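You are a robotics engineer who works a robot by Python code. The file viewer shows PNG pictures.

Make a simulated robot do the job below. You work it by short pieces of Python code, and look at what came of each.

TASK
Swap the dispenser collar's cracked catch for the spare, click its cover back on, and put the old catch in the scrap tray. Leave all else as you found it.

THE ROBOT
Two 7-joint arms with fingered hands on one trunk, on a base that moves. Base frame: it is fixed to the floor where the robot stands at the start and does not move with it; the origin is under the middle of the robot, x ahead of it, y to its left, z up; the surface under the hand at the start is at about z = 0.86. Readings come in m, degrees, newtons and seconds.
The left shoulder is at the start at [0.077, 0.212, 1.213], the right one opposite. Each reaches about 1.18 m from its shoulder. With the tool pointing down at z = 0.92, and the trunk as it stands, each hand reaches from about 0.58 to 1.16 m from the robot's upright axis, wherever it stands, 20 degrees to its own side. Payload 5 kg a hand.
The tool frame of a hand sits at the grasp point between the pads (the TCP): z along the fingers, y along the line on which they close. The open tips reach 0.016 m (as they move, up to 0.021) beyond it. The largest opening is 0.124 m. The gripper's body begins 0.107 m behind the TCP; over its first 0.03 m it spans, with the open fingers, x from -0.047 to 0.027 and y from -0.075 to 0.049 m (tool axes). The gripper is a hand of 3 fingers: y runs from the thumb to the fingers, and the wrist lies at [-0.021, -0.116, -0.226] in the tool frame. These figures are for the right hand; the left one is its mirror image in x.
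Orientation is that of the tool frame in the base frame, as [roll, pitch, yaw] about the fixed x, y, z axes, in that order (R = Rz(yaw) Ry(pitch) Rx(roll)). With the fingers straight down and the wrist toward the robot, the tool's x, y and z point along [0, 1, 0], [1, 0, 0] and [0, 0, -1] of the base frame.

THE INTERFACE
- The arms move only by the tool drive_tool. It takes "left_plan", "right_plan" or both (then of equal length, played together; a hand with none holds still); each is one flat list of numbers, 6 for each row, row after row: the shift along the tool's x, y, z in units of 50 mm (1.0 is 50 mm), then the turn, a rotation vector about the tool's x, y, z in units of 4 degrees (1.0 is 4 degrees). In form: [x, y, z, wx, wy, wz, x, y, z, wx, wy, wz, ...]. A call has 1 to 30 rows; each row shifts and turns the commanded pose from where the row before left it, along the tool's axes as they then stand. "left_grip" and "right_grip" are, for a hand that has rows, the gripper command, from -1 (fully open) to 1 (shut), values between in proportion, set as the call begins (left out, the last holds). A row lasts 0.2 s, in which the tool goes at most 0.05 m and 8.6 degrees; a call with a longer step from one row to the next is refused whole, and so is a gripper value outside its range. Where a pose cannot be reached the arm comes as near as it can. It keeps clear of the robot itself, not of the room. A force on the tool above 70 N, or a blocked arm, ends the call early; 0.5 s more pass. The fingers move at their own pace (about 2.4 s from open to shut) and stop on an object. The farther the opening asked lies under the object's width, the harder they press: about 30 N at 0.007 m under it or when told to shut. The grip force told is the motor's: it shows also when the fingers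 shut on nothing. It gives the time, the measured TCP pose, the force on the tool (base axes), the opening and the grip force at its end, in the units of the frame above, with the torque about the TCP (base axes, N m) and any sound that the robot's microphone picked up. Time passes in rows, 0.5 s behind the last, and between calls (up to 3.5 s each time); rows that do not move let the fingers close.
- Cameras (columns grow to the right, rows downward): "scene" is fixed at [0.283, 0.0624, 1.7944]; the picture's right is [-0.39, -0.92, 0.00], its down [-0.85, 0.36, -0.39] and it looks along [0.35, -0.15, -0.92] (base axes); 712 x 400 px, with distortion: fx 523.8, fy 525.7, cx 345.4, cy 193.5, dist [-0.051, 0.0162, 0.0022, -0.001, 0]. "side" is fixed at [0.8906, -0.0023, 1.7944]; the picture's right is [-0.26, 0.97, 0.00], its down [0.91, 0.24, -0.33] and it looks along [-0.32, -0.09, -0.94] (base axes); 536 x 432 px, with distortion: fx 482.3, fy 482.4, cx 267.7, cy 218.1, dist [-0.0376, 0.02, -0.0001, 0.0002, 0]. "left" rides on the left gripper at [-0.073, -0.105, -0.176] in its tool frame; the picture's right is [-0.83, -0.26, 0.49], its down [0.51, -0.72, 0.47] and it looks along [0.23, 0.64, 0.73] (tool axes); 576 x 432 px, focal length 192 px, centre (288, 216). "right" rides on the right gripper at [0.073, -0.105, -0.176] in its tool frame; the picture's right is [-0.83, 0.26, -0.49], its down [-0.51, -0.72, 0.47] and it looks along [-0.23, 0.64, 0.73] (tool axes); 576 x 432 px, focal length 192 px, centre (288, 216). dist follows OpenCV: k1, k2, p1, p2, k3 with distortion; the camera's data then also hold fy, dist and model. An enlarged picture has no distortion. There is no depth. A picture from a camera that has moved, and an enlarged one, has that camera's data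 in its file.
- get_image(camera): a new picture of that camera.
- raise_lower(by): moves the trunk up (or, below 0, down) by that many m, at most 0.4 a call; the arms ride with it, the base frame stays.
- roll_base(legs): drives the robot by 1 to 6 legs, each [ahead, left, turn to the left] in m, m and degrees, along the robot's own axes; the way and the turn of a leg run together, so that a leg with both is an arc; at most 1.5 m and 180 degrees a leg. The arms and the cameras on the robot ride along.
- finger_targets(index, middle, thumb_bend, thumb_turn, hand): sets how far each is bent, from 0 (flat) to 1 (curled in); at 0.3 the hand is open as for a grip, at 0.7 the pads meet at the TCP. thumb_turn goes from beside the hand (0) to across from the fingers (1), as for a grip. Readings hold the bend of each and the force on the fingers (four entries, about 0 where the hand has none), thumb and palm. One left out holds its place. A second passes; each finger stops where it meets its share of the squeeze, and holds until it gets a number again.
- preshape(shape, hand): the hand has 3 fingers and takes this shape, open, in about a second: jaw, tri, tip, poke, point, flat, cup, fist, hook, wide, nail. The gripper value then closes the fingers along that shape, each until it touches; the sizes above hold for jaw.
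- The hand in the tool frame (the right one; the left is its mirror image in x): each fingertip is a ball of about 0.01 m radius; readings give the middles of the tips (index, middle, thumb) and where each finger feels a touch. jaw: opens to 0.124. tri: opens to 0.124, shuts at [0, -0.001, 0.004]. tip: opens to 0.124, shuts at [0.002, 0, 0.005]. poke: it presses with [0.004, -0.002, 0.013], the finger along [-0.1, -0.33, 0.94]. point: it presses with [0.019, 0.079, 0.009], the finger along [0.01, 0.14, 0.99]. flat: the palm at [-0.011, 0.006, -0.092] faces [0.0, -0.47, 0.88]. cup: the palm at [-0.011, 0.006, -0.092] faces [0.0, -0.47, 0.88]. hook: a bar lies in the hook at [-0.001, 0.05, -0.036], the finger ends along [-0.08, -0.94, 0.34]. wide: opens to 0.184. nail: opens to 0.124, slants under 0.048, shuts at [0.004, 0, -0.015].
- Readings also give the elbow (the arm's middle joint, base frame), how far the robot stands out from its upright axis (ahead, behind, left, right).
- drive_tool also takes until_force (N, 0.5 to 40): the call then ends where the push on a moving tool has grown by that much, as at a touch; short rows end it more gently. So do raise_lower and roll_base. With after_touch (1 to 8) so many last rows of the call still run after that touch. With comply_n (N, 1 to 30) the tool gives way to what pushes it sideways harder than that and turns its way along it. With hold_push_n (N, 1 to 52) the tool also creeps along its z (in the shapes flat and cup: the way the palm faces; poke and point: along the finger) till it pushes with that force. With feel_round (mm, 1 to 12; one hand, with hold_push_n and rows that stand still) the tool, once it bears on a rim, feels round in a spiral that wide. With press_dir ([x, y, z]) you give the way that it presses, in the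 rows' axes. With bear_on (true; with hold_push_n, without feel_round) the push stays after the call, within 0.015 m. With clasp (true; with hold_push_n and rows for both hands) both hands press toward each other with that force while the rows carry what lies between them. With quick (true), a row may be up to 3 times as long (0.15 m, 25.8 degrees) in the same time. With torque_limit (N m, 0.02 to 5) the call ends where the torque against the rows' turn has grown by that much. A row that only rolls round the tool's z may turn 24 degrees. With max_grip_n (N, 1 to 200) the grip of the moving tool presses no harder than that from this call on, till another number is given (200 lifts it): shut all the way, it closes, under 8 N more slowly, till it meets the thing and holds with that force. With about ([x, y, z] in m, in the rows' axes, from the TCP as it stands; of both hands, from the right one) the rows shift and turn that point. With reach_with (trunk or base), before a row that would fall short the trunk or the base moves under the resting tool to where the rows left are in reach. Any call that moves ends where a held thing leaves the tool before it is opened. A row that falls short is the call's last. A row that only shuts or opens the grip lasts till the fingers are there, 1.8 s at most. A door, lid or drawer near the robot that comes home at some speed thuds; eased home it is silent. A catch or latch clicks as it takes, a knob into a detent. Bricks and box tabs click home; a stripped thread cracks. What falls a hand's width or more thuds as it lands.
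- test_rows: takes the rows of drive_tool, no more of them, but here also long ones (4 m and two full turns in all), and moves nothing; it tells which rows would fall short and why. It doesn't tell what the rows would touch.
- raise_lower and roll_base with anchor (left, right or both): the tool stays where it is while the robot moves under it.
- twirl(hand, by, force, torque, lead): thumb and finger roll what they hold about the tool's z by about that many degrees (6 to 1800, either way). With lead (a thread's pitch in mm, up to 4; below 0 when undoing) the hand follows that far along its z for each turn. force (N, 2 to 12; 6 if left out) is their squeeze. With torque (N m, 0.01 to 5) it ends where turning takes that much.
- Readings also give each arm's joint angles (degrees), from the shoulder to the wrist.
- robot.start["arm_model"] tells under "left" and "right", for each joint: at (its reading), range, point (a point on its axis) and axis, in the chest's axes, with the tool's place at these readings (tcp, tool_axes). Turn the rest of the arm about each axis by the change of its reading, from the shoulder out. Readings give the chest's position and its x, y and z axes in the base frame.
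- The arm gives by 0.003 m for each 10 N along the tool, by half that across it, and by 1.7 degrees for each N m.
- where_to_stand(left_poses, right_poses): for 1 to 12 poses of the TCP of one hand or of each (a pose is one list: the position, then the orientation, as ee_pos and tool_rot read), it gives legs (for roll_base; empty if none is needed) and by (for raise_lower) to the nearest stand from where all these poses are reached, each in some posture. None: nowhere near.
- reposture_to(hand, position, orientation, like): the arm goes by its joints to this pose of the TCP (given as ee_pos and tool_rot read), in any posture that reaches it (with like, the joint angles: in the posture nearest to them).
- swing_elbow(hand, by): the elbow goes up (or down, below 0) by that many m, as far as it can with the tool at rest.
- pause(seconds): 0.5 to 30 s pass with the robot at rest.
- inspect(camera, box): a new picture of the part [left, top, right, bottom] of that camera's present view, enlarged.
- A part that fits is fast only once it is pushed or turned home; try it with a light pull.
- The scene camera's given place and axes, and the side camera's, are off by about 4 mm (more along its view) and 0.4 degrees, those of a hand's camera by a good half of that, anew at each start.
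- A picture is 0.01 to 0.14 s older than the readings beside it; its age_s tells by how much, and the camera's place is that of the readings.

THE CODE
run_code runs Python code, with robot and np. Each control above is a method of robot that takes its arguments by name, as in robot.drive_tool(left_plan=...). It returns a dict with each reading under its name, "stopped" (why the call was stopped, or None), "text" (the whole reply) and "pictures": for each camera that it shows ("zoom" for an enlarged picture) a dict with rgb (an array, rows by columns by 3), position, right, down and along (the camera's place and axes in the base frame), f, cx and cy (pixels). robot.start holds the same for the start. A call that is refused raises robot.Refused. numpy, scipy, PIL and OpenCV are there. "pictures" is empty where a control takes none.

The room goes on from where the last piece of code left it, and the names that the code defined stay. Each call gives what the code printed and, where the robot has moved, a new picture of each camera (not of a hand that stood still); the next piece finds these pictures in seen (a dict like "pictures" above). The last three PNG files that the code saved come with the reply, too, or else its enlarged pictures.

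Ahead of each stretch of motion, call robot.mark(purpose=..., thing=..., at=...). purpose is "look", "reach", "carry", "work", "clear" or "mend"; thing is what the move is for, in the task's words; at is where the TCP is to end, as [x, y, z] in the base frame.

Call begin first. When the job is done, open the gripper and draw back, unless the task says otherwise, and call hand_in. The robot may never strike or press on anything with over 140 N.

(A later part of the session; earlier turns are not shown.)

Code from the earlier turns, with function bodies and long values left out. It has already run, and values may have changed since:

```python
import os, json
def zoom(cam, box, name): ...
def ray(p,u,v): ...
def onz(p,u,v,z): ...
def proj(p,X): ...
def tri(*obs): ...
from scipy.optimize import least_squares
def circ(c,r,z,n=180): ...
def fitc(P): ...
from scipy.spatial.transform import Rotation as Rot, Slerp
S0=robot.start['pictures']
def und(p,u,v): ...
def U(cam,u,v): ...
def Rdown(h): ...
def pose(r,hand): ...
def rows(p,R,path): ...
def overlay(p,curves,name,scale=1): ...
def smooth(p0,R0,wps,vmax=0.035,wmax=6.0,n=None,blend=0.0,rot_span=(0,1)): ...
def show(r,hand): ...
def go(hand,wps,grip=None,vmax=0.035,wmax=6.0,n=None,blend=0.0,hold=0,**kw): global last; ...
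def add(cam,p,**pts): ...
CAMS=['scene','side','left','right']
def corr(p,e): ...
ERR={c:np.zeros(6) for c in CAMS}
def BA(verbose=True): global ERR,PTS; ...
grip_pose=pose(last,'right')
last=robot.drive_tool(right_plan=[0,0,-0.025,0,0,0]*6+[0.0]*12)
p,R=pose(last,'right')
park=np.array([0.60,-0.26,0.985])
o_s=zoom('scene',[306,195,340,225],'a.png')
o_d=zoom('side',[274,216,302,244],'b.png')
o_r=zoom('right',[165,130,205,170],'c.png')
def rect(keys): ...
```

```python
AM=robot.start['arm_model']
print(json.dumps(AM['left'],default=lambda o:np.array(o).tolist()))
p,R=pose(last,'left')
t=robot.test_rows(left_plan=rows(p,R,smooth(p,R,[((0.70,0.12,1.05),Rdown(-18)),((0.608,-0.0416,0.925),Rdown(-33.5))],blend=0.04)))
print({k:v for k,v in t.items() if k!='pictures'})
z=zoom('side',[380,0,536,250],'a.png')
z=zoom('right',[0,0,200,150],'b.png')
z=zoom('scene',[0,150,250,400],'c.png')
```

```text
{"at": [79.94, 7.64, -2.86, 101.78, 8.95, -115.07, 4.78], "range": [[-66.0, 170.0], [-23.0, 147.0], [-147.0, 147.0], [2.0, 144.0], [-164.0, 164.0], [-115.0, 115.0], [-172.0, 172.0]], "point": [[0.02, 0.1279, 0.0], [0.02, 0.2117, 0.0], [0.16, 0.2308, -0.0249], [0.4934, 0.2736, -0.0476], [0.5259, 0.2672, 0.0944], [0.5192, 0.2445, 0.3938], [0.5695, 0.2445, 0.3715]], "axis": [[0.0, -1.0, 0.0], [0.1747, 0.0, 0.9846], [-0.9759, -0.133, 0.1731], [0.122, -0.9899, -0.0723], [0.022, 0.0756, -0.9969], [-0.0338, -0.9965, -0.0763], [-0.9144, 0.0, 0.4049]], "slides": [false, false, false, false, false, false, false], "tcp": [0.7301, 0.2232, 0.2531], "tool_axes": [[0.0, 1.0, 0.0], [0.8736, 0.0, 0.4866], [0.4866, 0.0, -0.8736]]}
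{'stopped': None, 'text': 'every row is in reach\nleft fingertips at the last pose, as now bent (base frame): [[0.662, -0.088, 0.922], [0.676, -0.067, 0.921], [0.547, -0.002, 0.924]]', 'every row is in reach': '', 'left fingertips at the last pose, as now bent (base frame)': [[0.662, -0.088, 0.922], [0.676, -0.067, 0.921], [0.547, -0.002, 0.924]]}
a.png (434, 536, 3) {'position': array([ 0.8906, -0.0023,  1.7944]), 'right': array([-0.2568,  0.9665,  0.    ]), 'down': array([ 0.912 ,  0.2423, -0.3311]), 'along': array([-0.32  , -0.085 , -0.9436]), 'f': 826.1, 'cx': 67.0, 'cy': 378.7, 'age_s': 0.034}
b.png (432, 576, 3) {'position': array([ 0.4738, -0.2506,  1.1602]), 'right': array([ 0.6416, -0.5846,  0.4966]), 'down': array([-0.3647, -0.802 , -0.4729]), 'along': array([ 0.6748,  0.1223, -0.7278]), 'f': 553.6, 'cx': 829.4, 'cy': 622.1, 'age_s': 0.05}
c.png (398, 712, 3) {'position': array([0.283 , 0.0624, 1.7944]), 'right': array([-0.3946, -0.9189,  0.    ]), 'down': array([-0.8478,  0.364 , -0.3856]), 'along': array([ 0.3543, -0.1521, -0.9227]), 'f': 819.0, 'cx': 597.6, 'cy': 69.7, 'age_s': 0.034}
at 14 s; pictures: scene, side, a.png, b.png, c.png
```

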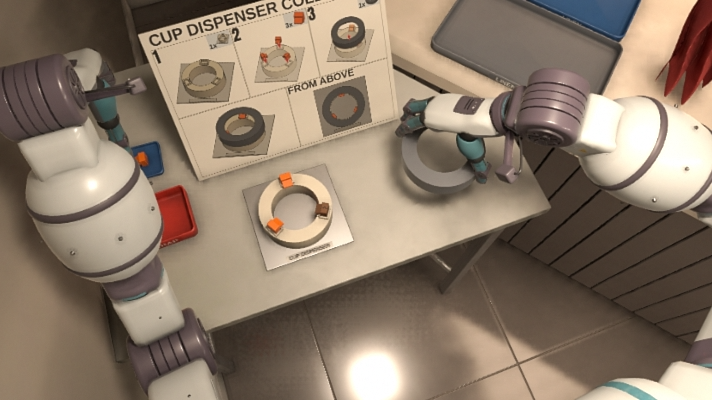

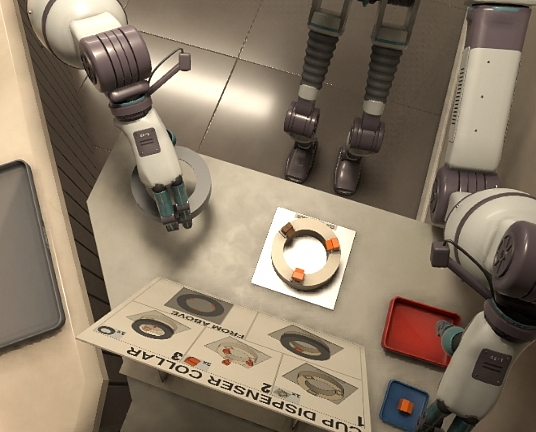

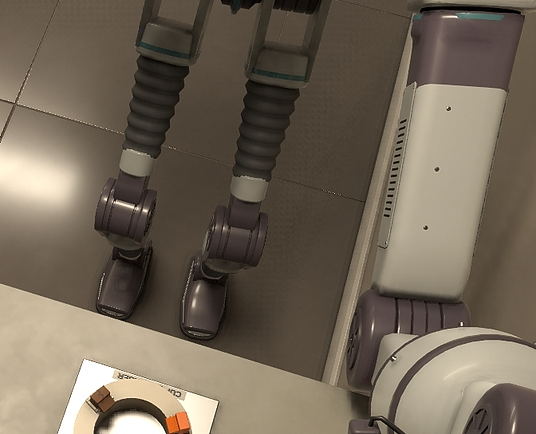

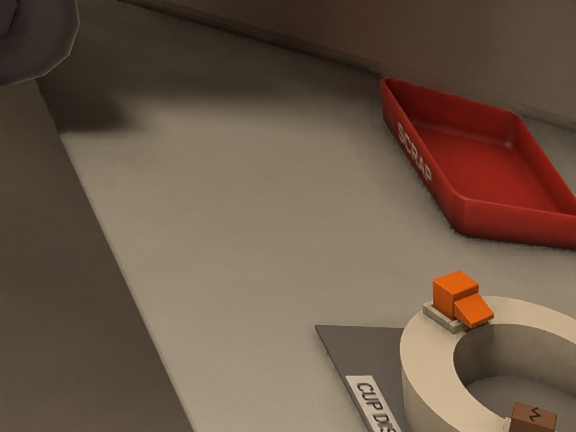

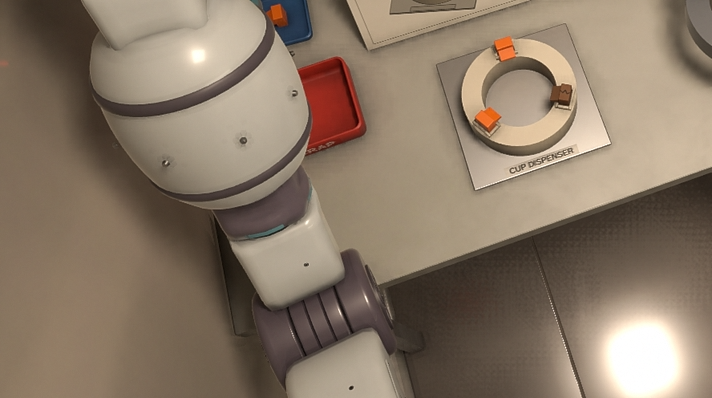

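```python
wd=dict(S0['side']); wd.update(f=826.1,cx=67.0,cy=378.7); wd=corr(wd,ERR['side'])
print('baseboard foot',[onz(wd,*q,0.0) for q in [(322,380),(365,190),(408,20)]])
wr=dict(o_r); wr.update(f=553.6,cx=829.4,cy=622.1); wr=corr(wr,ERR['right'])
print('table left edge',[onz(wr,*q,0.86) for q in [(120,0),(380,72),(576,127)]])
print('table front edge',[onz(wr,*q,0.86) for q in [(40,85),(195,432)]])
print('scene table left',[onz(*U('scene',*q),0.86) for q in [(104,287),(113,360)]])
def chest(r): return np.array(r['chest position'],float),np.array(r['chest axes'],float).T
def FK(hand,q,ch):
    m=AM[hand]; T=np.eye(4); pts=[]
    for i in range(7):
        a=np.array(m['axis'][i]);a=a/np.linalg.norm(a);o=np.array(m['point'][i])
        pts.append((T@np.r_[o,1])[:3])
        Ri=Rot.from_rotvec(a*np.radians(q[i]-m['at'][i])).as_matrix()
        Ti=np.eye(4);Ti[:3,:3]=Ri;Ti[:3,3]=o-Ri@o;T=T@Ti
    tcp=(T@np.r_[m['tcp'],1])[:3];Rt=T[:3,:3]@np.array(m['tool_axes']).T
    return ch[0]+ch[1]@tcp,ch[1]@Rt,np.array([ch[0]+ch[1]@x for x in pts])
ch=chest(last)
print(FK('left',last['left_joint angles'],ch)); print(last['left_ee_pos'],last['left_elbow'])
print(FK('right',last['right_joint angles'],ch)); print(last['right_ee_pos'],last['right_elbow'])
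def IKs(hand,p,R,ch,n=60,seed=0,w=None):
    rg=np.array(AM[hand]['range']);rng=np.random.default_rng(seed);out=[]
    for k in range(n):
        q0=rg[:,0]+rng.random(7)*(rg[:,1]-rg[:,0])
        def f(q):
            a,B,pts=FK(hand,q,ch); r_=np.r_[(a-p)*1000,np.degrees(Rot.from_matrix(B.T@R).as_rotvec())*3]
            return r_ if w is None else np.r_[r_,w(q,pts)]
        s=least_squares(f,q0,bounds=(rg[:,0],rg[:,1]),max_nfev=60)
        if np.linalg.norm(s.fun[:6])<1.5: out.append((s.x,FK(hand,s.x,ch)[2][3]))
    return out
for name,p_,h in [('old',(0.608,-0.0416,0.927),-33.5),('scrap',(0.725,0.245,0.89),-15),('spare',(0.863,0.24,0.885),-6.5)]:
    sol=IKs('left',np.array(p_),Rdown(h),ch,n=30)
    print(name)
    for q,e in sorted(sol,key=lambda s:s[1][2]): print('  ',np.round(q),np.round(e,3))
```

```text
baseboard foot [array([0.1423, 0.4008, 0.    ]), array([-0.3835,  0.4243,  0.    ]), array([-0.9409,  0.4608,  0.    ])]
table left edge [array([0.564 , 0.3744, 0.86  ]), array([0.7014, 0.3697, 0.86  ]), array([0.8633, 0.3629, 0.86  ])]
table front edge [array([0.5062, 0.2709, 0.86  ]), array([0.4901, 0.0265, 0.86  ])]
scene table left [array([0.6467, 0.3833, 0.86  ]), array([0.5154, 0.3988, 0.86  ])]
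(array([0.82  , 0.2225, 1.0883]), array([[ 0.    ,  1.    , -0.0003],
       [ 1.    , -0.    ,  0.0002],
       [ 0.0002, -0.0003, -1.    ]]), array([[0.0765, 0.1278, 1.2139],
       [0.0765, 0.2116, 1.2139],
       [0.1865, 0.2306, 1.1238],
       [0.4664, 0.2731, 0.9412],
       [0.5641, 0.2666, 1.0493],
       [0.7043, 0.2438, 1.3139],
       [0.7374, 0.2438, 1.2699]]))
[0.8209, 0.2228, 1.0881] [0.468, 0.2756, 0.9436]
(array([ 0.6007, -0.2601,  0.9856]), array([[-0.5024,  0.8645,  0.0075],
       [ 0.8646,  0.5025,  0.0004],
       [-0.0034,  0.0067, -0.9999]]), array([[ 0.0765, -0.1281,  1.2139],
       [ 0.0765, -0.2118,  1.2139],
       [ 0.1103, -0.3436,  1.1681],
       [ 0.2243, -0.644 ,  1.0672],
       [ 0.3353, -0.5597,  1.1097],
       [ 0.5097, -0.3369,  1.2104],
       [ 0.5386, -0.3203,  1.1667]]))
[0.6007, -0.2602, 0.9849] [0.2237, -0.6423, 1.0633]
old
   [  67.   20.  -41.  126.   33. -101.   27.] [0.38  0.349 0.869]
   [ 74.  26. -49. 126.  39. -95.  35.] [0.406 0.398 0.919]
   [ 75.  27. -50. 126.  39. -93.  36.] [0.408 0.406 0.927]
   [102.  38. -80. 126.  49. -75.  55.] [0.461 0.476 1.1  ]
   [114.  38. -93. 126.  51. -67.  62.] [0.473 0.48  1.179]
   [ 121.   38. -101.  126.   52.  -63.   66.] [0.477 0.475 1.222]
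   [-52. 144.  71. 126.  52. -58.  70.] [0.48  0.466 1.268]
   [ 130.   36. -111.  126.   52.  -56.   72.] [0.48  0.462 1.28 ]
   [ -50.  145.   69.  126. -128.   57. -107.] [0.481 0.461 1.281]
   [-47. 145.  67. 126.  52. -54.  73.] [0.48  0.457 1.297]
   [-44. 147.  63. 126.  52. -52.  76.] [0.48  0.448 1.32 ]
   [-44. 147.  62. 126.  52. -51.  77.] [0.48  0.447 1.322]
scrap
   [  60.  -16.   24.  115.   -5. -107.  -38.] [0.343 0.093 0.833]
   [ 68.  51. -38. 115.  48. -76.  29.] [0.297 0.572 0.988]
   [ 89.  61. -66. 115.  53. -64.  40.] [0.311 0.614 1.096]
   [ 100.   62.  -79.  115. -125.   59. -136.] [0.317 0.62  1.137]
   [ 103.   63.  -83.  115. -125.   58. -135.] [0.319 0.62  1.148]
   [ 150.   51. -143.  115.   55.  -33.   68.] [0.364 0.57  1.352]
   [-23. 137.  25. 115.  50. -25.  81.] [0.381 0.527 1.409]
spare
   [ 67.  19. -13.  93.  23. -89.   8.] [0.384 0.362 0.878]
   [ 72. -19.  29.  93. 164.  92. 147.] [0.414 0.075 0.902]
   [ 74.  35. -33.  93.  37. -80.  23.] [0.385 0.468 0.95 ]
   [ 90.  46. -60.  93.  49. -68.  37.] [0.395 0.534 1.057]
   [ 96.  48. -69.  93.  52. -64.  40.] [0.399 0.544 1.09 ]
   [ 146.   36. -145.   93.   70.  -27.   68.] [0.449 0.473 1.367]
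   [ 146.   35. -147.   93. -110.   26. -111.] [0.45  0.467 1.373]
   [-33. 147.  31.  93.  71. -24.  70.] [0.452 0.459 1.381]
   [-33. 147.  31.  93.  71. -24.  70.] [0.452 0.459 1.382]
   [-32. 147.  31.  93.  71. -24.  70.] [0.452 0.457 1.383]
   [145. -23. 145.  93. -67. -37. -93.] [0.492 0.044 1.387]
   [146. -21. 147.  93. 112.  36.  86.] [0.492 0.055 1.395]
   [146. -22. 147.  93. 113.  36.  86.] [0.492 0.054 1.395]
at 14 s; pictures: none, as the robot has not moved
```

```python
def JAC(hand,q,ch):
    a,B,_=FK(hand,q,ch);J=np.zeros((6,7))
    for i in range(7):
        d=np.array(q,float);d[i]+=0.01
        a2,B2,_=FK(hand,d,ch);J[:3,i]=(a2-a)/np.radians(0.01);J[3:,i]=Rot.from_matrix(B2@B.T).as_rotvec()/np.radians(0.01)
    return a,B,J
def track(hand,q,path,ch,W=np.ones(7)):
    rg=np.array(AM[hand]['range']);q=np.array(q,float);out=[]
    for p,R in path:
        for it in range(6):
            a,B,J=JAC(hand,q,ch);e=np.r_[p-a,Rot.from_matrix(R@B.T).as_rotvec()]
            free=np.ones(7)
            for k in range(3):
                Jw=J*W*free;dq=np.degrees(W*free*(Jw.T@np.linalg.solve(Jw@Jw.T+1e-6*np.eye(6),e)))
                bad=((q+dq<rg[:,0]-0.1)&(dq<0))|((q+dq>rg[:,1]+0.1)&(dq>0))
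                if not bad.any():break
                free[bad]=0
            q=q+dq
        out.append((q.copy(),FK(hand,q,ch)[2]))
    return out
p,R=pose(robot.start,'right')
o=track('right',robot.start['right_joint angles'],smooth(p,R,[((0.632,-0.08,1.03),Rdown(27)),((0.637,0.007,0.975),Rdown(30))],blend=0.05),ch)
print(np.round(o[-1][0],1),o[-1][1][3],'actual [82.4, 31.0, -49.8, 124.7, -134.2, 94.3, -140.8] [0.4306, -0.4325, 0.9803]')
p,R=grip_pose
o=track('right',[77.3, 32.7, -52.5, 124.1, -139.3, 87.8, -142.4],smooth(p,R,[(p+[0,0,0.07],R),(park,R)],blend=0.025),ch)
print(np.round(o[-1][0],1),o[-1][1][3],'actual',last['right_joint angles'],last['right_elbow'])
def edge_clear(pts):
    # distance of the forearm axis and elbow from the table slab (x>0.5, z<0.86)
    P=np.vstack([np.linspace(pts[3],pts[4],8),np.linspace(pts[4],pts[5],12)])
    ex=0.4885+0.065*P[:,1]
    return np.min(np.hypot(np.maximum(ex-P[:,0],0),np.maximum(P[:,2]-0.86,0)))
legs=[[((0.70,0.12,1.05),Rdown(-18)),((0.608,-0.0416,0.96),Rdown(-33.5)),((0.608,-0.0416,0.927),Rdown(-33.5))],
      [((0.608,-0.0416,0.97),Rdown(-33.5)),((0.725,0.24,0.95),Rdown(-15)),((0.725,0.24,0.89),Rdown(-15))],
      [((0.725,0.24,0.94),Rdown(-15)),((0.863,0.24,0.93),Rdown(-6.5)),((0.863,0.24,0.885),Rdown(-6.5))],
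      [((0.863,0.24,0.93),Rdown(-6.5)),((0.68,0.2,0.97),Rdown(-20)),((0.608,-0.0416,0.97),Rdown(-33.5)),((0.608,-0.0416,0.927),Rdown(-33.5))]]
for dz in [0,0.08,0.13]:
    ch2=(ch[0]+[0,0,dz],ch[1]);q=last['left_joint angles'];p,R,_=FK('left',q,ch2)
    print('dz',dz)
    for L in legs:
        o=track('left',q,smooth(p,R,L,blend=0.02),ch2);q=o[-1][0];p,R=L[-1];p=np.array(p)
        print('  ',np.round(q),o[-1][1][3],'max y',round(max(x[1][3][1] for x in o),3),'edge',round(min(edge_clear(x[1]) for x in o),3))
```

```text
[  82.3   31.   -49.8  124.6 -134.2   94.1 -141.1] [ 0.4303 -0.4346  0.9787] actual [82.4, 31.0, -49.8, 124.7, -134.2, 94.3, -140.8] [0.4306, -0.4325, 0.9803]
[  65.5   67.3  -29.   130.7 -111.4   73.4 -159.1] [ 0.2209 -0.6465  1.0711] actual [65.6, 66.6, -28.7, 130.6, -111.8, 74.7, -158.8] [0.2237, -0.6423, 1.0633]
dz 0
   [  61.   12.  -34.  126.   27. -106.   18.] [0.3536 0.2932 0.8308] max y 0.359 edge 0.091
   [ 55.  28. -10. 115.  33. -95.   9.] [0.2952 0.4277 0.8455] max y 0.428 edge 0.096
   [ 68.  22. -16.  93.  25. -88.  10.] [0.3834 0.3816 0.8866] max y 0.428 edge 0.074
   [  61.   12.  -34.  126.   27. -106.   18.] [0.354  0.294  0.8312] max y 0.416 edge 0.075
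dz 0.08
   [  47.    2.  -25.  124.   13. -101.    0.] [0.2525 0.2134 0.8476] max y 0.283 edge 0.135
   [ 47.  14.  -0. 112.  22. -92.  -6.] [0.2559 0.3242 0.8634] max y 0.327 edge 0.128
   [ 61.  10.  -4.  90.  14. -84.  -2.] [0.3547 0.2962 0.9123] max y 0.326 edge 0.095
   [  47.    2.  -25.  124.   13. -101.    0.] [0.2524 0.2131 0.8475] max y 0.314 edge 0.097
dz 0.13
   [ 41.   1. -24. 121.  11. -95.  -4.] [0.211  0.2028 0.8834] max y 0.272 edge 0.169
   [ 44.  11.   1. 109.  20. -87.  -9.] [0.2318 0.3071 0.9001] max y 0.31 edge 0.152
   [ 58.   8.  -2.  87.  12. -79.  -4.] [0.3383 0.2803 0.9477] max y 0.31 edge 0.121
   [ 41.   1. -24. 121.  11. -95.  -4.] [0.2107 0.2019 0.8833] max y 0.299 edge 0.123
at 14 s; pictures: none, as the robot has not moved
```

```python
for dz in [0.10,0.13]:
    ch2=(ch[0]+[0,0,dz],ch[1]);q=last['right_joint angles'];p,R,_=FK('right',q,ch2)
    o=track('right',q,smooth(p,R,[((0.636,-0.04,1.01),Rdown(30)),((0.636,0.007,0.97),Rdown(30)),((0.636,0.007,0.91),Rdown(30))],blend=0.02),ch2)
    print(dz,np.round(o[-1][0]),o[-1][1][3],np.round(np.min([x[0] for x in o],0)),np.round(np.max([x[0] for x in o],0)))
legs=[[((0.70,0.10,1.10),Rdown(-15)),((0.608,-0.0416,0.97),Rdown(-33.5)),((0.608,-0.0416,0.927),Rdown(-33.5))],
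      [((0.608,-0.0416,0.97),Rdown(-33.5)),((0.725,0.225,0.95),Rdown(-5)),((0.725,0.225,0.89),Rdown(-5))],
      [((0.725,0.225,0.94),Rdown(-5)),((0.863,0.24,0.93),Rdown(-6.5)),((0.863,0.24,0.885),Rdown(-6.5))],
      [((0.863,0.24,0.93),Rdown(-6.5)),((0.70,0.2,0.97),Rdown(-10)),((0.608,-0.0416,0.97),Rdown(-33.5)),((0.608,-0.0416,0.927),Rdown(-33.5))]]
for dz in [0.10,0.13]:
    ch2=(ch[0]+[0,0,dz],ch[1]);q=last['left_joint angles'];p,R,_=FK('left',q,ch2)
    print('dz',dz)
    for L in legs:
        o=track('left',q,smooth(p,R,L,blend=0.02),ch2);q=o[-1][0];p,R=L[-1];p=np.array(p)
        print('  ',np.round(q),o[-1][1][3],'max y',round(max(x[1][3][1] for x in o),3),'edge',round(min(edge_clear(x[1]) for x in o),3))
```

```text
0.1 [  68.   33.  -55.  120. -148.   80. -145.] [ 0.3559 -0.4466  1.0024] [  66.   32.  -55.  120. -148.   75. -158.] [  74.   66.  -29.  131. -113.   87. -144.]
0.13 [  66.   33.  -55.  118. -150.   77. -146.] [ 0.3423 -0.4452  1.0198] [  66.   32.  -55.  118. -150.   75. -158.] [  71.   66.  -29.  131. -113.   84. -145.]
dz 0.1
   [ 48.   9. -30. 123.  17. -96.   7.] [0.2625 0.2667 0.8751] max y 0.31 edge 0.153
   [ 46.  19.  -9. 112.  17. -89.  10.] [0.2446 0.3585 0.8892] max y 0.36 edge 0.145
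   [ 61.  16. -11.  89.  19. -80.   4.] [0.3471 0.3399 0.939 ] max y 0.36 edge 0.116
   [ 48.   9. -30. 123.  18. -96.   7.] [0.2632 0.2681 0.8755] max y 0.359 edge 0.118
dz 0.13
   [ 44.   5. -27. 121.  14. -94.   1.] [0.2265 0.237  0.8889] max y 0.283 edge 0.17
   [ 44.  13.  -5. 111.  13. -86.   5.] [0.2286 0.3198 0.9019] max y 0.322 edge 0.155
   [ 59.  12.  -6.  87.  16. -78.  -0.] [0.3376 0.3098 0.9535] max y 0.322 edge 0.126
   [ 44.   5. -27. 121.  14. -94.   1.] [0.227  0.238  0.8891] max y 0.322 edge 0.127
at 14 s; pictures: none, as the robot has not moved
```

```python
robot.mark(purpose='reach',thing='cracked catch',at=[0.608,-0.0416,0.927])
last=robot.raise_lower(by=0.14,anchor='both')
print(last['text'])
```

```text
t: 17.2
left_ee_pos: [0.8214, 0.2226, 1.0873]
left_tool_rot: [-180.0, 0.0, 90.0]
left_wrist_force: [0.4, 0.0, 0.1]
left_ft_torque: [0.03, 0.02, -0.01]
left_width: 0.1239
left_grip_force: 0.1
left_shape: jaw
left_bend: [0.3, 0.3, 0.3, 0.97]
left_finger forces: [0.0, 0.0, 0.0, 0.0, 0.0, 0.1]
left_fingertips: [[-0.0091, 0.0712, 0.0044], [0.0155, 0.0708, 0.0044], [-0.0004, -0.0729, 0.0018]]
left_joint angles: [52.9, 7.5, -3.8, 92.5, 7.8, -97.0, 4.1]
left_elbow: [0.3627, 0.2707, 1.0334]
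right_ee_pos: [0.5992, -0.2604, 0.985]
right_tool_rot: [179.9, 0.0, 120.2]
right_wrist_force: [-0.1, 0.4, 0.3]
right_ft_torque: [0.01, 0.0, -0.01]
right_width: 0.1339
right_grip_force: 29.6
right_shape: wide
right_bend: [0.29, 0.3, 0.09, 0.97]
right_finger forces: [29.4, 15.8, 0.1, 0.0, 44.1, 0.0]
right_fingertips: [[0.0088, 0.0759, 0.0016], [-0.0147, 0.0723, 0.0061], [0.0009, -0.0832, -0.0026]]
right_touch: [[0.0104, 0.0669, -0.0123], [-0.0143, 0.0664, 0.0061], [0.002, -0.0741, -0.0176]]
right_joint angles: [44.2, 62.3, -41.8, 119.1, -122.9, 60.7, -163.2]
right_elbow: [0.1733, -0.6222, 1.1745]
trunk travel left (down, up): [-0.548, 0.015]
robot x, y, heading: [0.0007, 0.0014, -0.2]
stands out: [0.917, 0.26, 0.336, 0.719]
chest position: [0.0008, 0.0006, 1.3669]
chest axes: [[0.9814, 0.0, -0.1919], [0.0, 1.0, 0.0001], [0.1919, -0.0001, 0.9814]]
at 17 s; pictures: scene, side
```

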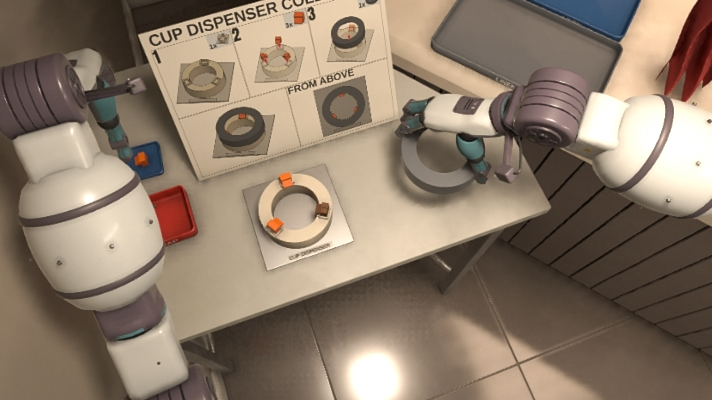

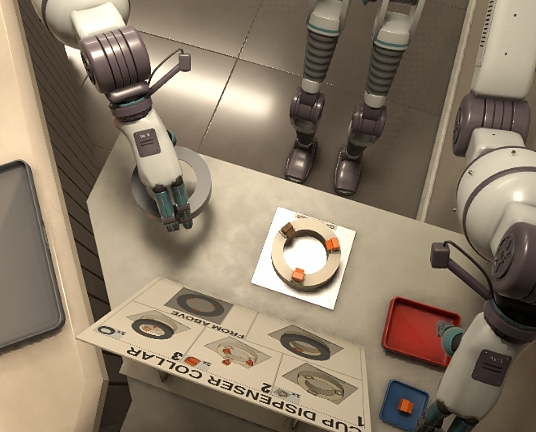

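```python
ch=chest(last)
legs=[[((0.70,0.10,1.03),Rdown(-17)),((0.608,-0.0416,0.97),Rdown(-33.5)),((0.608,-0.0416,0.927),Rdown(-33.5))],
      [((0.608,-0.0416,0.97),Rdown(-33.5)),((0.725,0.235,0.95),Rdown(-10)),((0.725,0.235,0.89),Rdown(-10))],
      [((0.725,0.235,0.94),Rdown(-10)),((0.863,0.24,0.93),Rdown(-6.5)),((0.863,0.24,0.885),Rdown(-6.5))],
      [((0.863,0.24,0.93),Rdown(-6.5)),((0.70,0.2,0.97),Rdown(-15)),((0.608,-0.0416,0.97),Rdown(-33.5)),((0.608,-0.0416,0.927),Rdown(-33.5))]]
q=last['left_joint angles'];p,R,_=FK('left',q,ch)
for L in legs:
    o=track('left',q,smooth(p,R,L,blend=0.02),ch);q=o[-1][0];p,R=L[-1];p=np.array(p)
    print('  ',np.round(q),o[-1][1][3],'max y',round(max(x[1][3][1] for x in o),3),'edge',round(min(edge_clear(x[1]) for x in o),3))
q=last['right_joint angles'];p,R,_=FK('right',q,ch)
o=track('right',q,smooth(p,R,[((0.636,0.007,0.98),Rdown(30)),((0.636,0.007,0.91),Rdown(30))],blend=0.02),ch)
print(np.round(o[-1][0]),o[-1][1][3],np.round(np.min([x[0] for x in o],0)),np.round(np.max([x[0] for x in o],0)))
last=robot.preshape(shape='tip',hand='left')
show(last,'left');show(last,'right')
```

```text
[ 28.   1. -23. 112.  13. -90.  -5.] [0.1877 0.2032 0.9135] max y 0.272 edge 0.205
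   [ 31.  10.  -2. 100.  16. -82.  -5.] [0.2121 0.2975 0.9316] max y 0.3 edge 0.171
   [ 46.   8.  -4.  75.  13. -73.  -5.] [0.3223 0.2783 0.9961] max y 0.3 edge 0.155
   [ 27.   0. -22. 112.  12. -90.  -6.] [0.1873 0.2023 0.9134] max y 0.292 edge 0.157
[  51.   31.  -56.  110. -148.   72. -149.] [ 0.3071 -0.4318  1.0479] [  44.   31.  -56.  110. -148.   61. -163.] [  54.   62.  -42.  120. -124.   78. -149.]
  ee_pos [0.8211, 0.2227, 1.0874]
  tool_rot [179.9, 0.0, 90.0]
  wrist_force [-0.5, -0.1, -1.0]
  ft_torque [-0.02, 0.01, -0.01]
  width 0.1163
  grip_force 0.0
  bend [0.31, 0.92, 0.3, 0.97]
  finger forces [0.1, 0.0, 0.0, 0.1, 0.1, 0.0]
  fingertips [[0.0003, 0.0709, 0.0033], [0.0137, -0.004, -0.0547], [-0.0004, -0.0729, 0.0018]]
  t 18.1 stopped None {'right_touch': [[0.0101, 0.0662, -0.0122], [-0.0141, 0.0672, 0.0059], [0.002, -0.0743, -0.0177]]}
  ee_pos [0.5991, -0.2603, 0.9855]
  tool_rot [179.8, 0.1, 120.2]
  wrist_force [0.8, 0.0, 0.7]
  ft_torque [0.03, 0.02, 0.02]
  width 0.1339
  grip_force 30.5
  bend [0.29, 0.3, 0.09, 0.97]
  finger forces [29.4, 15.8, 0.0, 0.0, 44.0, 0.1]
  fingertips [[0.0088, 0.0759, 0.0016], [-0.0147, 0.0723, 0.0061], [0.0009, -0.0832, -0.0026]]
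  t 18.1 stopped None {'right_touch': [[0.0101, 0.0662, -0.0122], [-0.0141, 0.0672, 0.0059], [0.002, -0.0743, -0.0177]]}
at 18 s; pictures: scene, left, side
```

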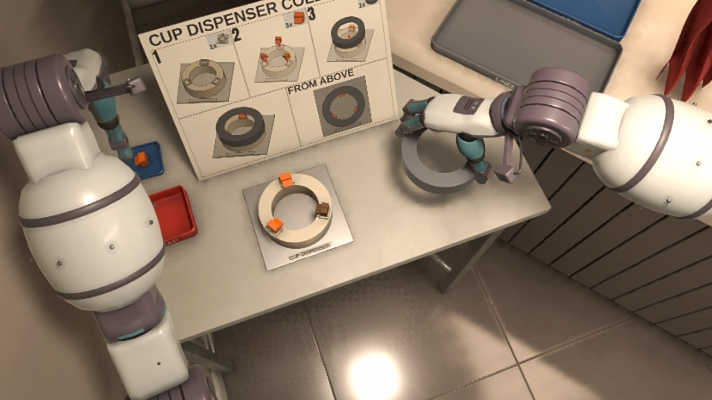

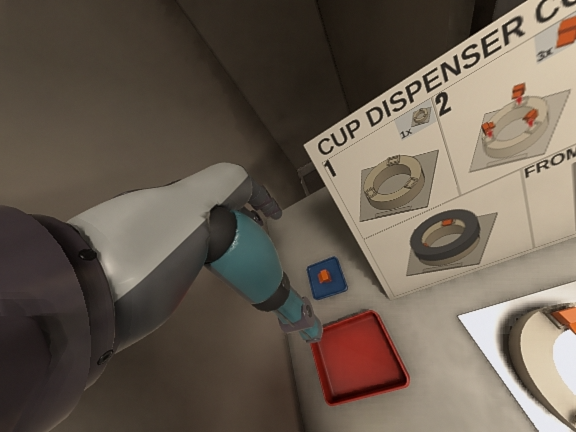

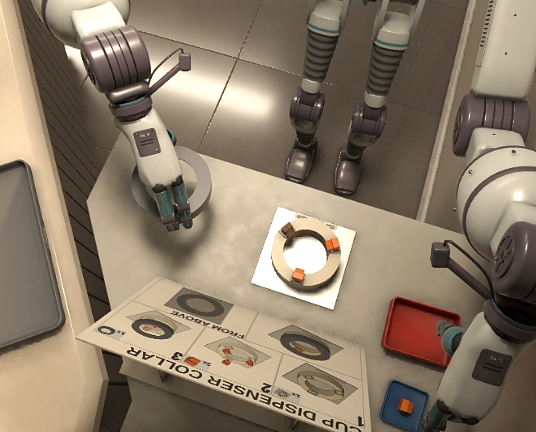

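```python
Ro=Rdown(-33.5)
robot.mark(purpose='reach',thing='cracked catch',at=[0.608,-0.0416,0.927])
r=go('left',[((0.70,0.10,1.03),Rdown(-17)),((0.608,-0.0416,0.96),Ro)],grip=0.35,blend=0.04,hold=1)
print(r['left_elbow'],r['left_joint angles'],r['stands out'])
l1=zoom('left',[245,225,345,325],'a.png')
r1=zoom('right',[140,85,240,185],'b.png')
```

```text
ee_pos [0.6088, -0.0422, 0.9604]
  tool_rot [-179.9, 0.1, 56.3]
  wrist_force [-0.2, 0.3, -0.3]
  ft_torque [-0.02, -0.01, -0.02]
  width 0.0411
  grip_force 0.1
  bend [0.57, 0.93, 0.57, 1.0]
  finger forces [0.0, 0.1, 0.0, 0.0, 0.1, 0.1]
  fingertips [[-0.0009, 0.0288, 0.005], [0.0135, -0.0035, -0.057], [-0.0002, -0.0306, 0.0027]]
  t 21.3 stopped None {'right_touch': [[0.0101, 0.0669, -0.0119], [-0.014, 0.0656, 0.0054], [0.0017, -0.0736, -0.0178]]}
[0.2466, 0.297, 0.9554] [36.1, 12.7, -33.5, 113.7, 22.7, -89.4, 9.9] [0.696, 0.26, 0.38, 0.718]
a.png (432, 576, 3) {'position': array([ 0.4796, -0.0453,  1.1367]), 'right': array([-0.6776, -0.5479, -0.4906]), 'down': array([-0.3216,  0.8207, -0.4723]), 'along': array([ 0.6614, -0.1623, -0.7322]), 'f': 830.4, 'cx': 257.8, 'cy': -38.9, 'age_s': 0.024}
b.png (432, 576, 3) {'position': array([ 0.4731, -0.2496,  1.1607]), 'right': array([ 0.6409, -0.5871,  0.4946]), 'down': array([-0.3687, -0.8005, -0.4725]), 'along': array([ 0.6733,  0.1204, -0.7295]), 'f': 830.4, 'cx': 711.4, 'cy': 565.9, 'age_s': 0.034}
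at 21 s; pictures: scene, left, side, a.png, b.png
```

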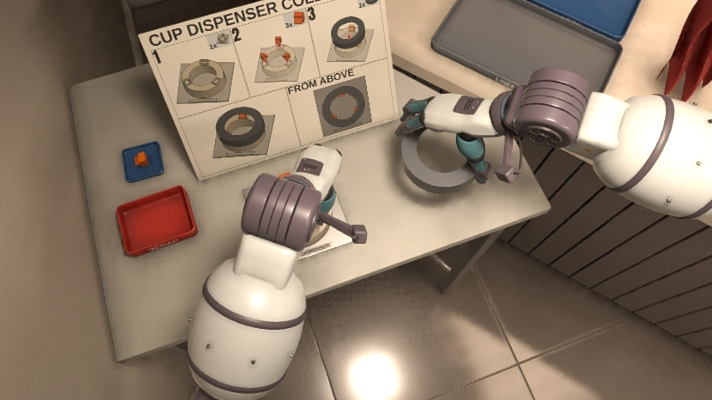

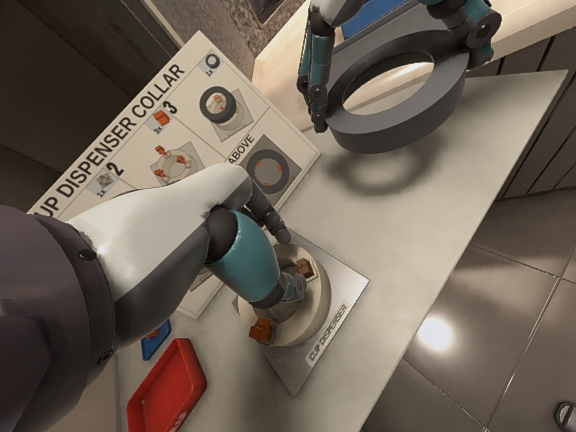

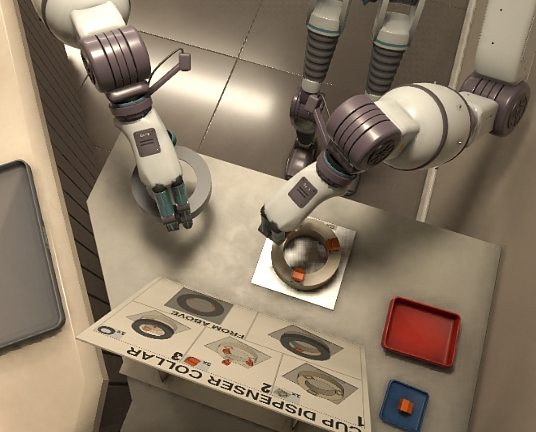

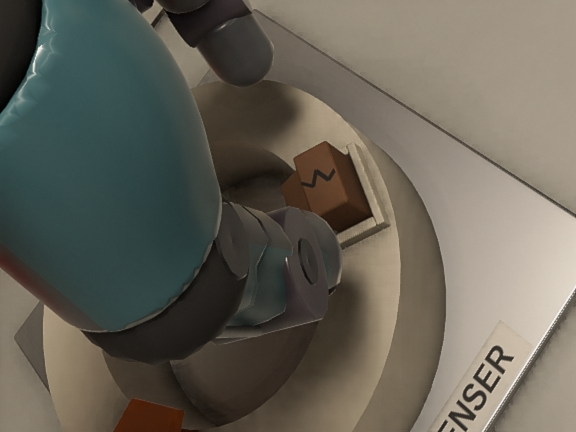

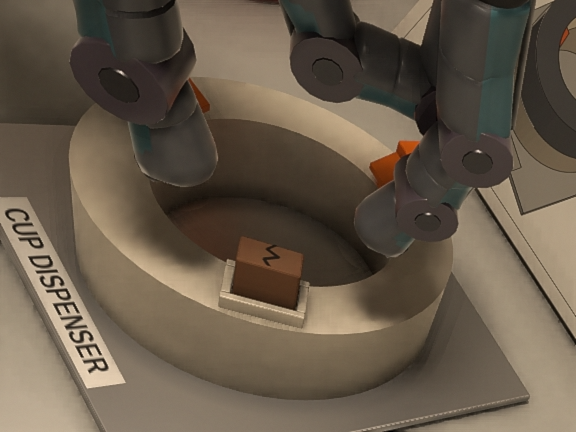

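```python
l2=zoom('left',[285,248,325,288],'a.png')
L1pose=pose(last,'left'); tipsL=np.array(last['left_fingertips'])
def sphere_outline(p,Cc,r=0.01,n=60):
    d=Cc-p['position'];d/=np.linalg.norm(d);a=np.cross(d,[0,0,1.]);a/=np.linalg.norm(a);b=np.cross(d,a)
    t=np.linspace(0,2*np.pi,n,endpoint=False)
    return Cc+r*(np.outer(np.cos(t),a)+np.outer(np.sin(t),b))
def tipsW(r,hand):
    p,R=pose(r,hand); return p+np.array(r[hand+'_fingertips'])@R.T
def poly(keys,n=12):
    P=[PTS[k] if isinstance(k,str) else k for k in keys]
    return np.vstack([np.linspace(P[i],P[(i+1)%len(P)],n) for i in range(len(P))])
T=tipsW(last,'left')
for pic,cam,nm in [(l1,'left','b.png'),(r1,'right','c.png')]:
    q=corr(pic,ERR[cam])
    overlay(q,[(sphere_outline(q,T[0]),'lime'),(sphere_outline(q,T[2]),'lime'),(poly(['O1','O2','O3','O4']),'cyan'),(poly(['K1','K2','K3','K4']),'yellow')],nm,2)
```

```text
a.png (432, 576, 3) {'position': array([ 0.4796, -0.0453,  1.1367]), 'right': array([-0.6776, -0.5479, -0.4906]), 'down': array([-0.3216,  0.8207, -0.4723]), 'along': array([ 0.6614, -0.1623, -0.7322]), 'f': 2075.9, 'cx': 104.4, 'cy': -345.6, 'age_s': 0.024}
at 21 s; pictures: a.png, b.png, c.png
```

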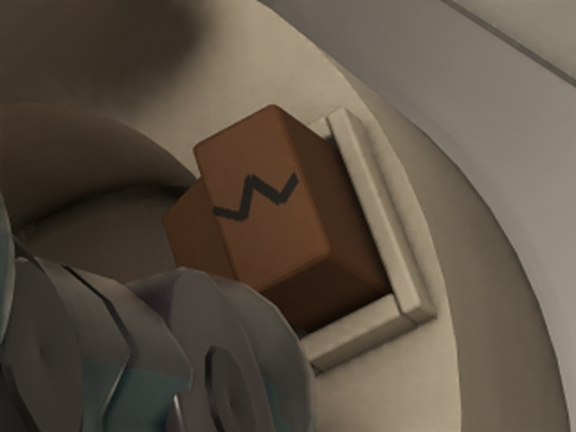

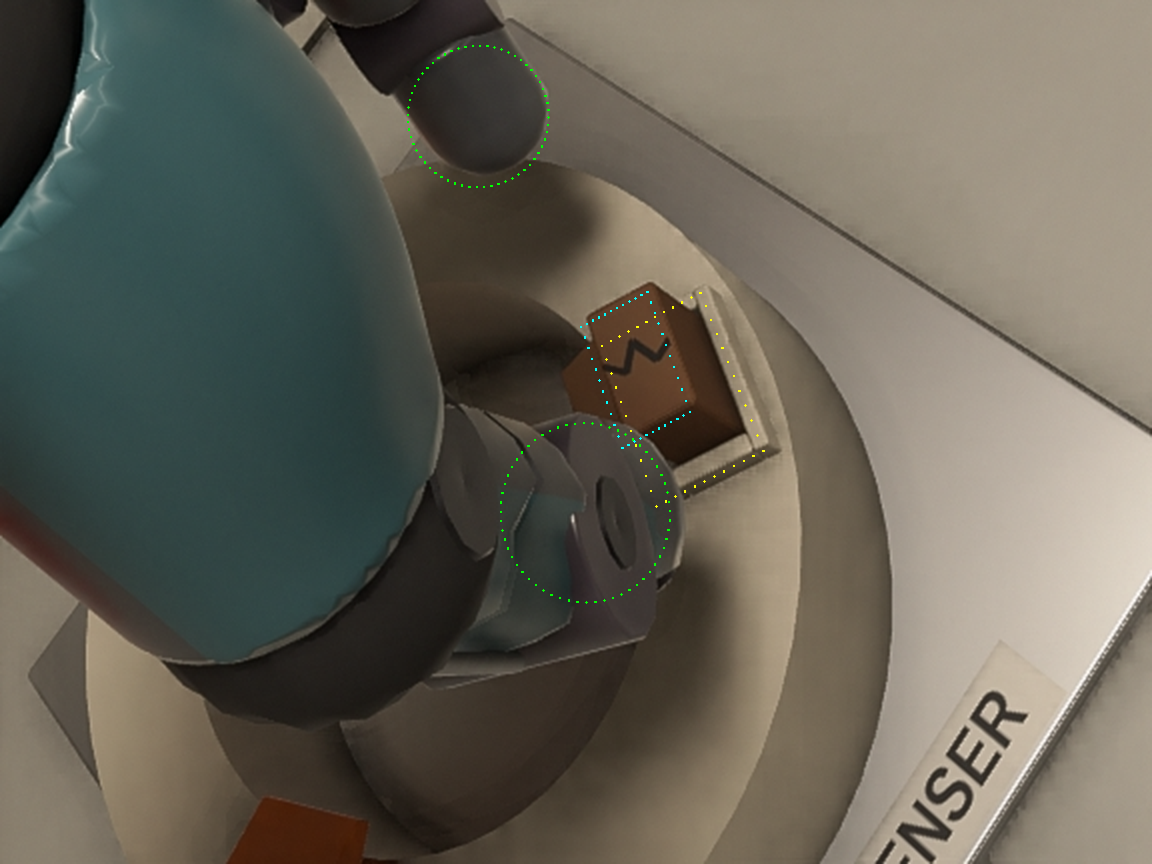

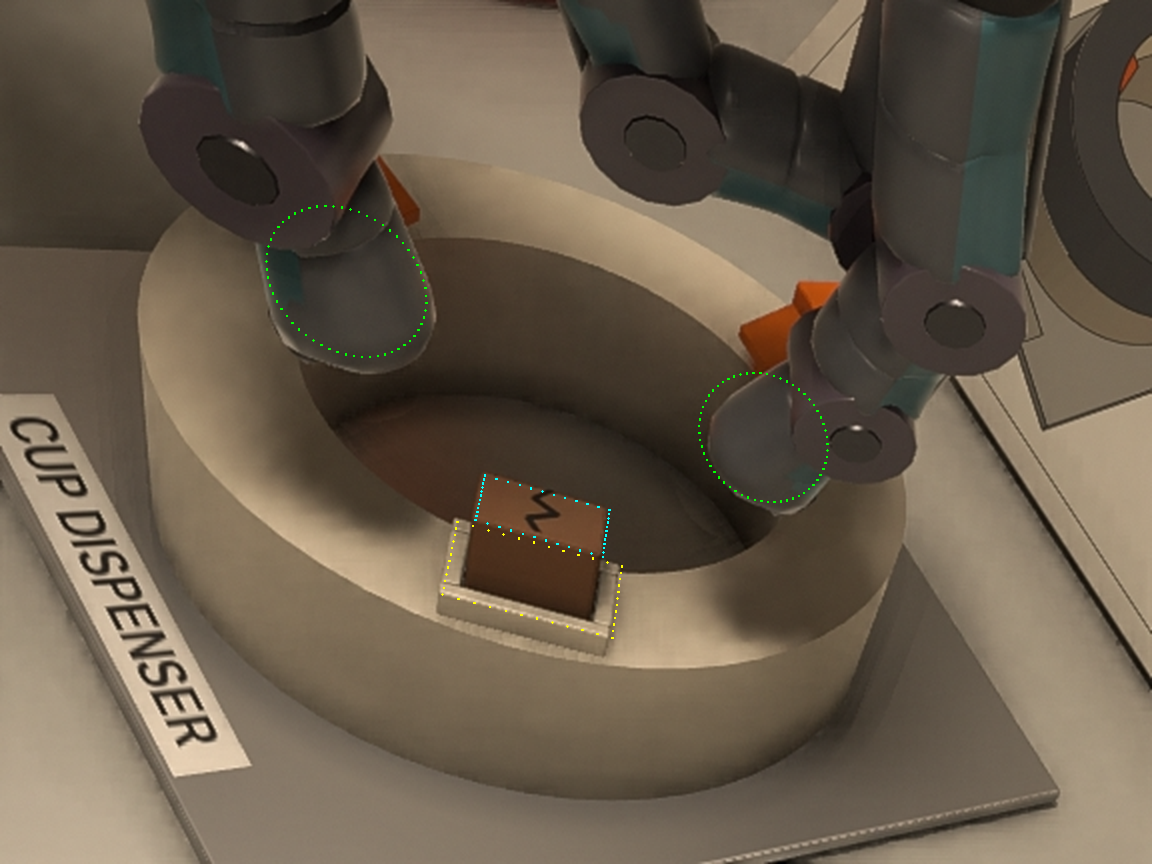

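```python
add('left',l2,O1=(193,148),O4=(275,103),O3=(332,255),K4=(345,107),K3=(426,307),K3b=(438,317),D1=(163,218))
add('right',r1,P4=(529,398),O1=(304,254),O2=(241,237),O3=(235,260),O4=(300,279))
add('left',l1,P4=(254,9),P3=(14,339))
BA(False)
print({c:(ERR[c][:3]*1000,np.degrees(ERR[c][3:])) for c in CAMS})
print('old',rect(['O1','O2','O3','O4']));print('pocket',rect(['K1','K2','K3','K4']));print('spare',rect(['S1','S4','S3','S2']))
oc=rect(['O1','O2','O3','O4'])[0]
pg_old=np.r_[oc[:2],oc[2]-0.0012]-Ro@np.array([-0.0005,-0.0009,0])
print(pg_old)
robot.mark(purpose='reach',thing='cracked catch',at=pg_old.tolist())
r=go('left',[(pg_old,Ro)],grip=0.42,vmax=0.01,hold=1)
print(r['left_elbow'],r['left_joint angles'])
l3=zoom('left',[260,225,330,295],'a.png')
r3=zoom('right',[150,110,220,180],'b.png')
```

```text
{'scene': (array([1.6121, 0.2329, 1.3231]), array([0.1284, 0.2511, 0.0851])), 'side': (array([-0.6284,  0.3065, -1.0397]), array([-0.077 , -0.0961, -0.0764])), 'left': (array([-1.8637, -0.1476, -0.4151]), array([ 0.0669,  0.0437, -0.1222])), 'right': (array([-1.1   ,  1.1562, -0.7851]), array([-0.0219,  0.1099, -0.5451]))}
old (array([ 0.6059, -0.0419,  0.9249]), np.float64(0.0195), np.float64(0.0115), np.float64(-33.6), np.float64(56.6))
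pocket (array([ 0.6061, -0.0418,  0.909 ]), np.float64(0.0267), np.float64(0.0184), np.float64(-33.2), np.float64(56.5))
spare (array([0.8611, 0.2403, 0.884 ]), np.float64(0.0193), np.float64(0.0111), np.float64(-6.5), np.float64(83.2))
[ 0.607  -0.0419  0.9237]
  ee_pos [0.605, -0.0426, 0.9241]
  tool_rot [-179.9, 0.2, 56.3]
  wrist_force [0.2, -0.1, 0.0]
  ft_torque [0.01, 0.01, 0.04]
  width 0.0365
  grip_force 0.1
  bend [0.58, 0.93, 0.58, 1.0]
  finger forces [0.1, 0.0, 0.0, 0.0, 0.0, 0.0]
  fingertips [[-0.001, 0.0268, 0.0053], [0.0133, -0.0051, -0.0565], [-0.0003, -0.0295, 0.0027]]
  t 22.7 stopped None {'right_touch': [[0.0103, 0.0664, -0.0123], [-0.014, 0.0659, 0.0068], [0.0027, -0.074, -0.0181]]}
[0.2273, 0.302, 0.9479] [33.5, 13.4, -34.2, 112.1, 21.5, -85.3, 9.3]
a.png (432, 576, 3) {'position': array([ 0.4772, -0.0448,  1.1001]), 'right': array([-0.6793, -0.5481, -0.4879]), 'down': array([-0.3234,  0.8205, -0.4715]), 'along': array([ 0.6587, -0.1625, -0.7346]), 'f': 1186.2, 'cx': 244.8, 'cy': -55.5, 'age_s': 0.043}
b.png (432, 576, 3) {'position': array([ 0.4731, -0.2495,  1.1607]), 'right': array([ 0.6409, -0.5871,  0.4947]), 'down': array([-0.3686, -0.8005, -0.4725]), 'along': array([ 0.6734,  0.1205, -0.7294]), 'f': 1186.2, 'cx': 923.7, 'cy': 654.2, 'age_s': 0.053}
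at 23 s; pictures: scene, left, side, a.png, b.png
```

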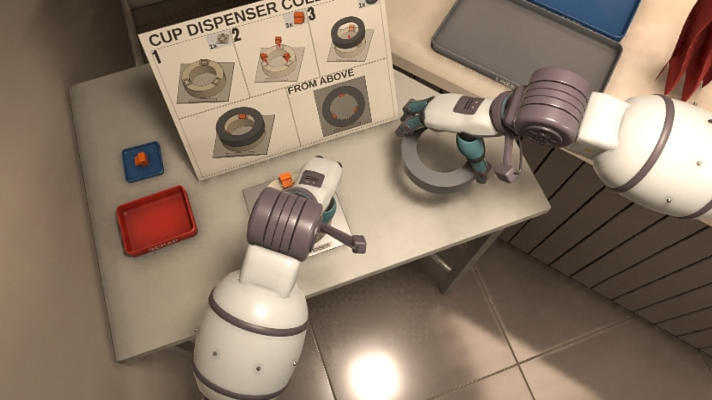

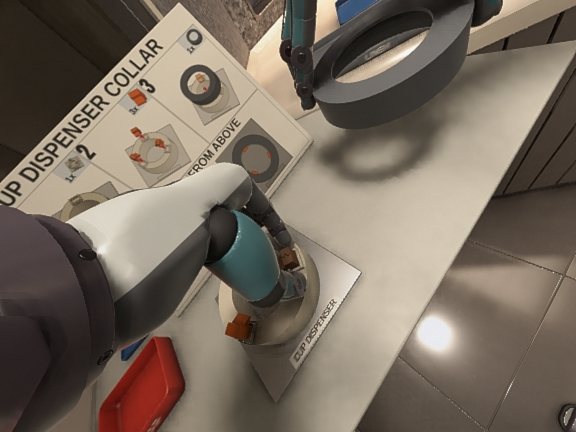

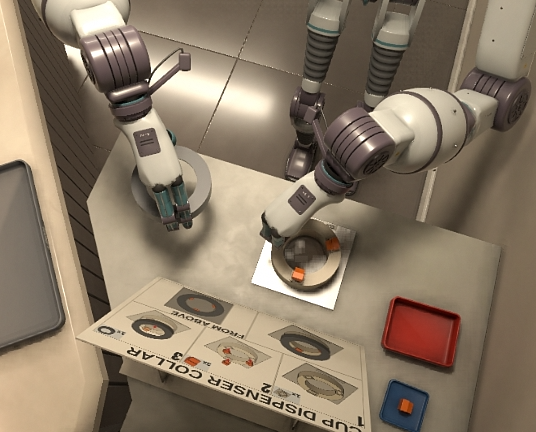

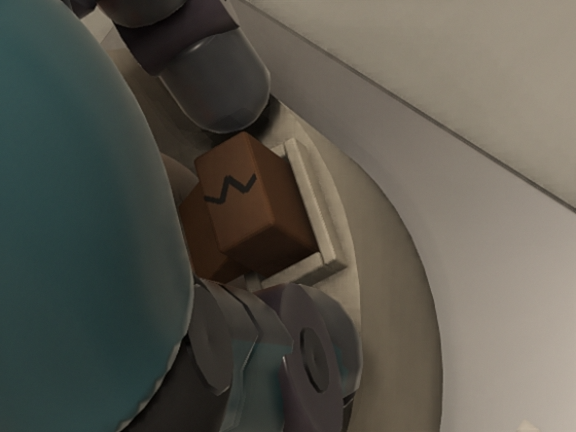

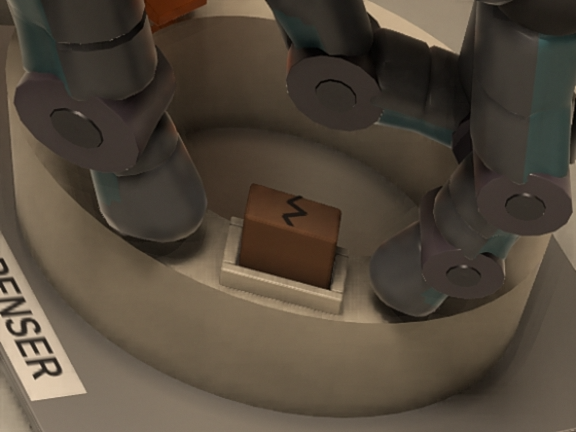

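```python
p,R=pose(last,'left')
ql=corr(l3,ERR['left']);qr=corr(r3,ERR['right'])
A=[(195,159),(222,251),(274,226),(245,130)];B=[(341,207),(250,183),(242,216),(335,243)]
X=np.array([tri((ql,*a),(qr,*b))[0] for a,b in zip(A,B)]);print(X.mean(0),[tri((ql,*a),(qr,*b))[1] for a,b in zip(A,B)])
print('in tool',R.T@(X.mean(0)-p))
X2=np.array([onz(ql,*a,0.9249) for a in A]);print(X2.mean(0),R.T@(X2.mean(0)-p))
T=tipsW(last,'left')
for q,nm in [(ql,'b.png'),(qr,'c.png')]:
    overlay(q,[(sphere_outline(q,T[0]),'lime'),(sphere_outline(q,T[2]),'lime'),(poly(['O1','O2','O3','O4']),'cyan'),(poly(['K1','K2','K3','K4']),'yellow')],nm,2)
```

```text
[ 0.6054 -0.0415  0.9252] [[0.0003, 0.0003], [0.0001, 0.0001], [0.0002, 0.0002], [0.0002, 0.0002]]
in tool [ 0.0011 -0.0003 -0.0011]
[ 0.6057 -0.0415  0.9249] [ 0.0013 -0.     -0.0008]
at 23 s; pictures: b.png, c.png
```

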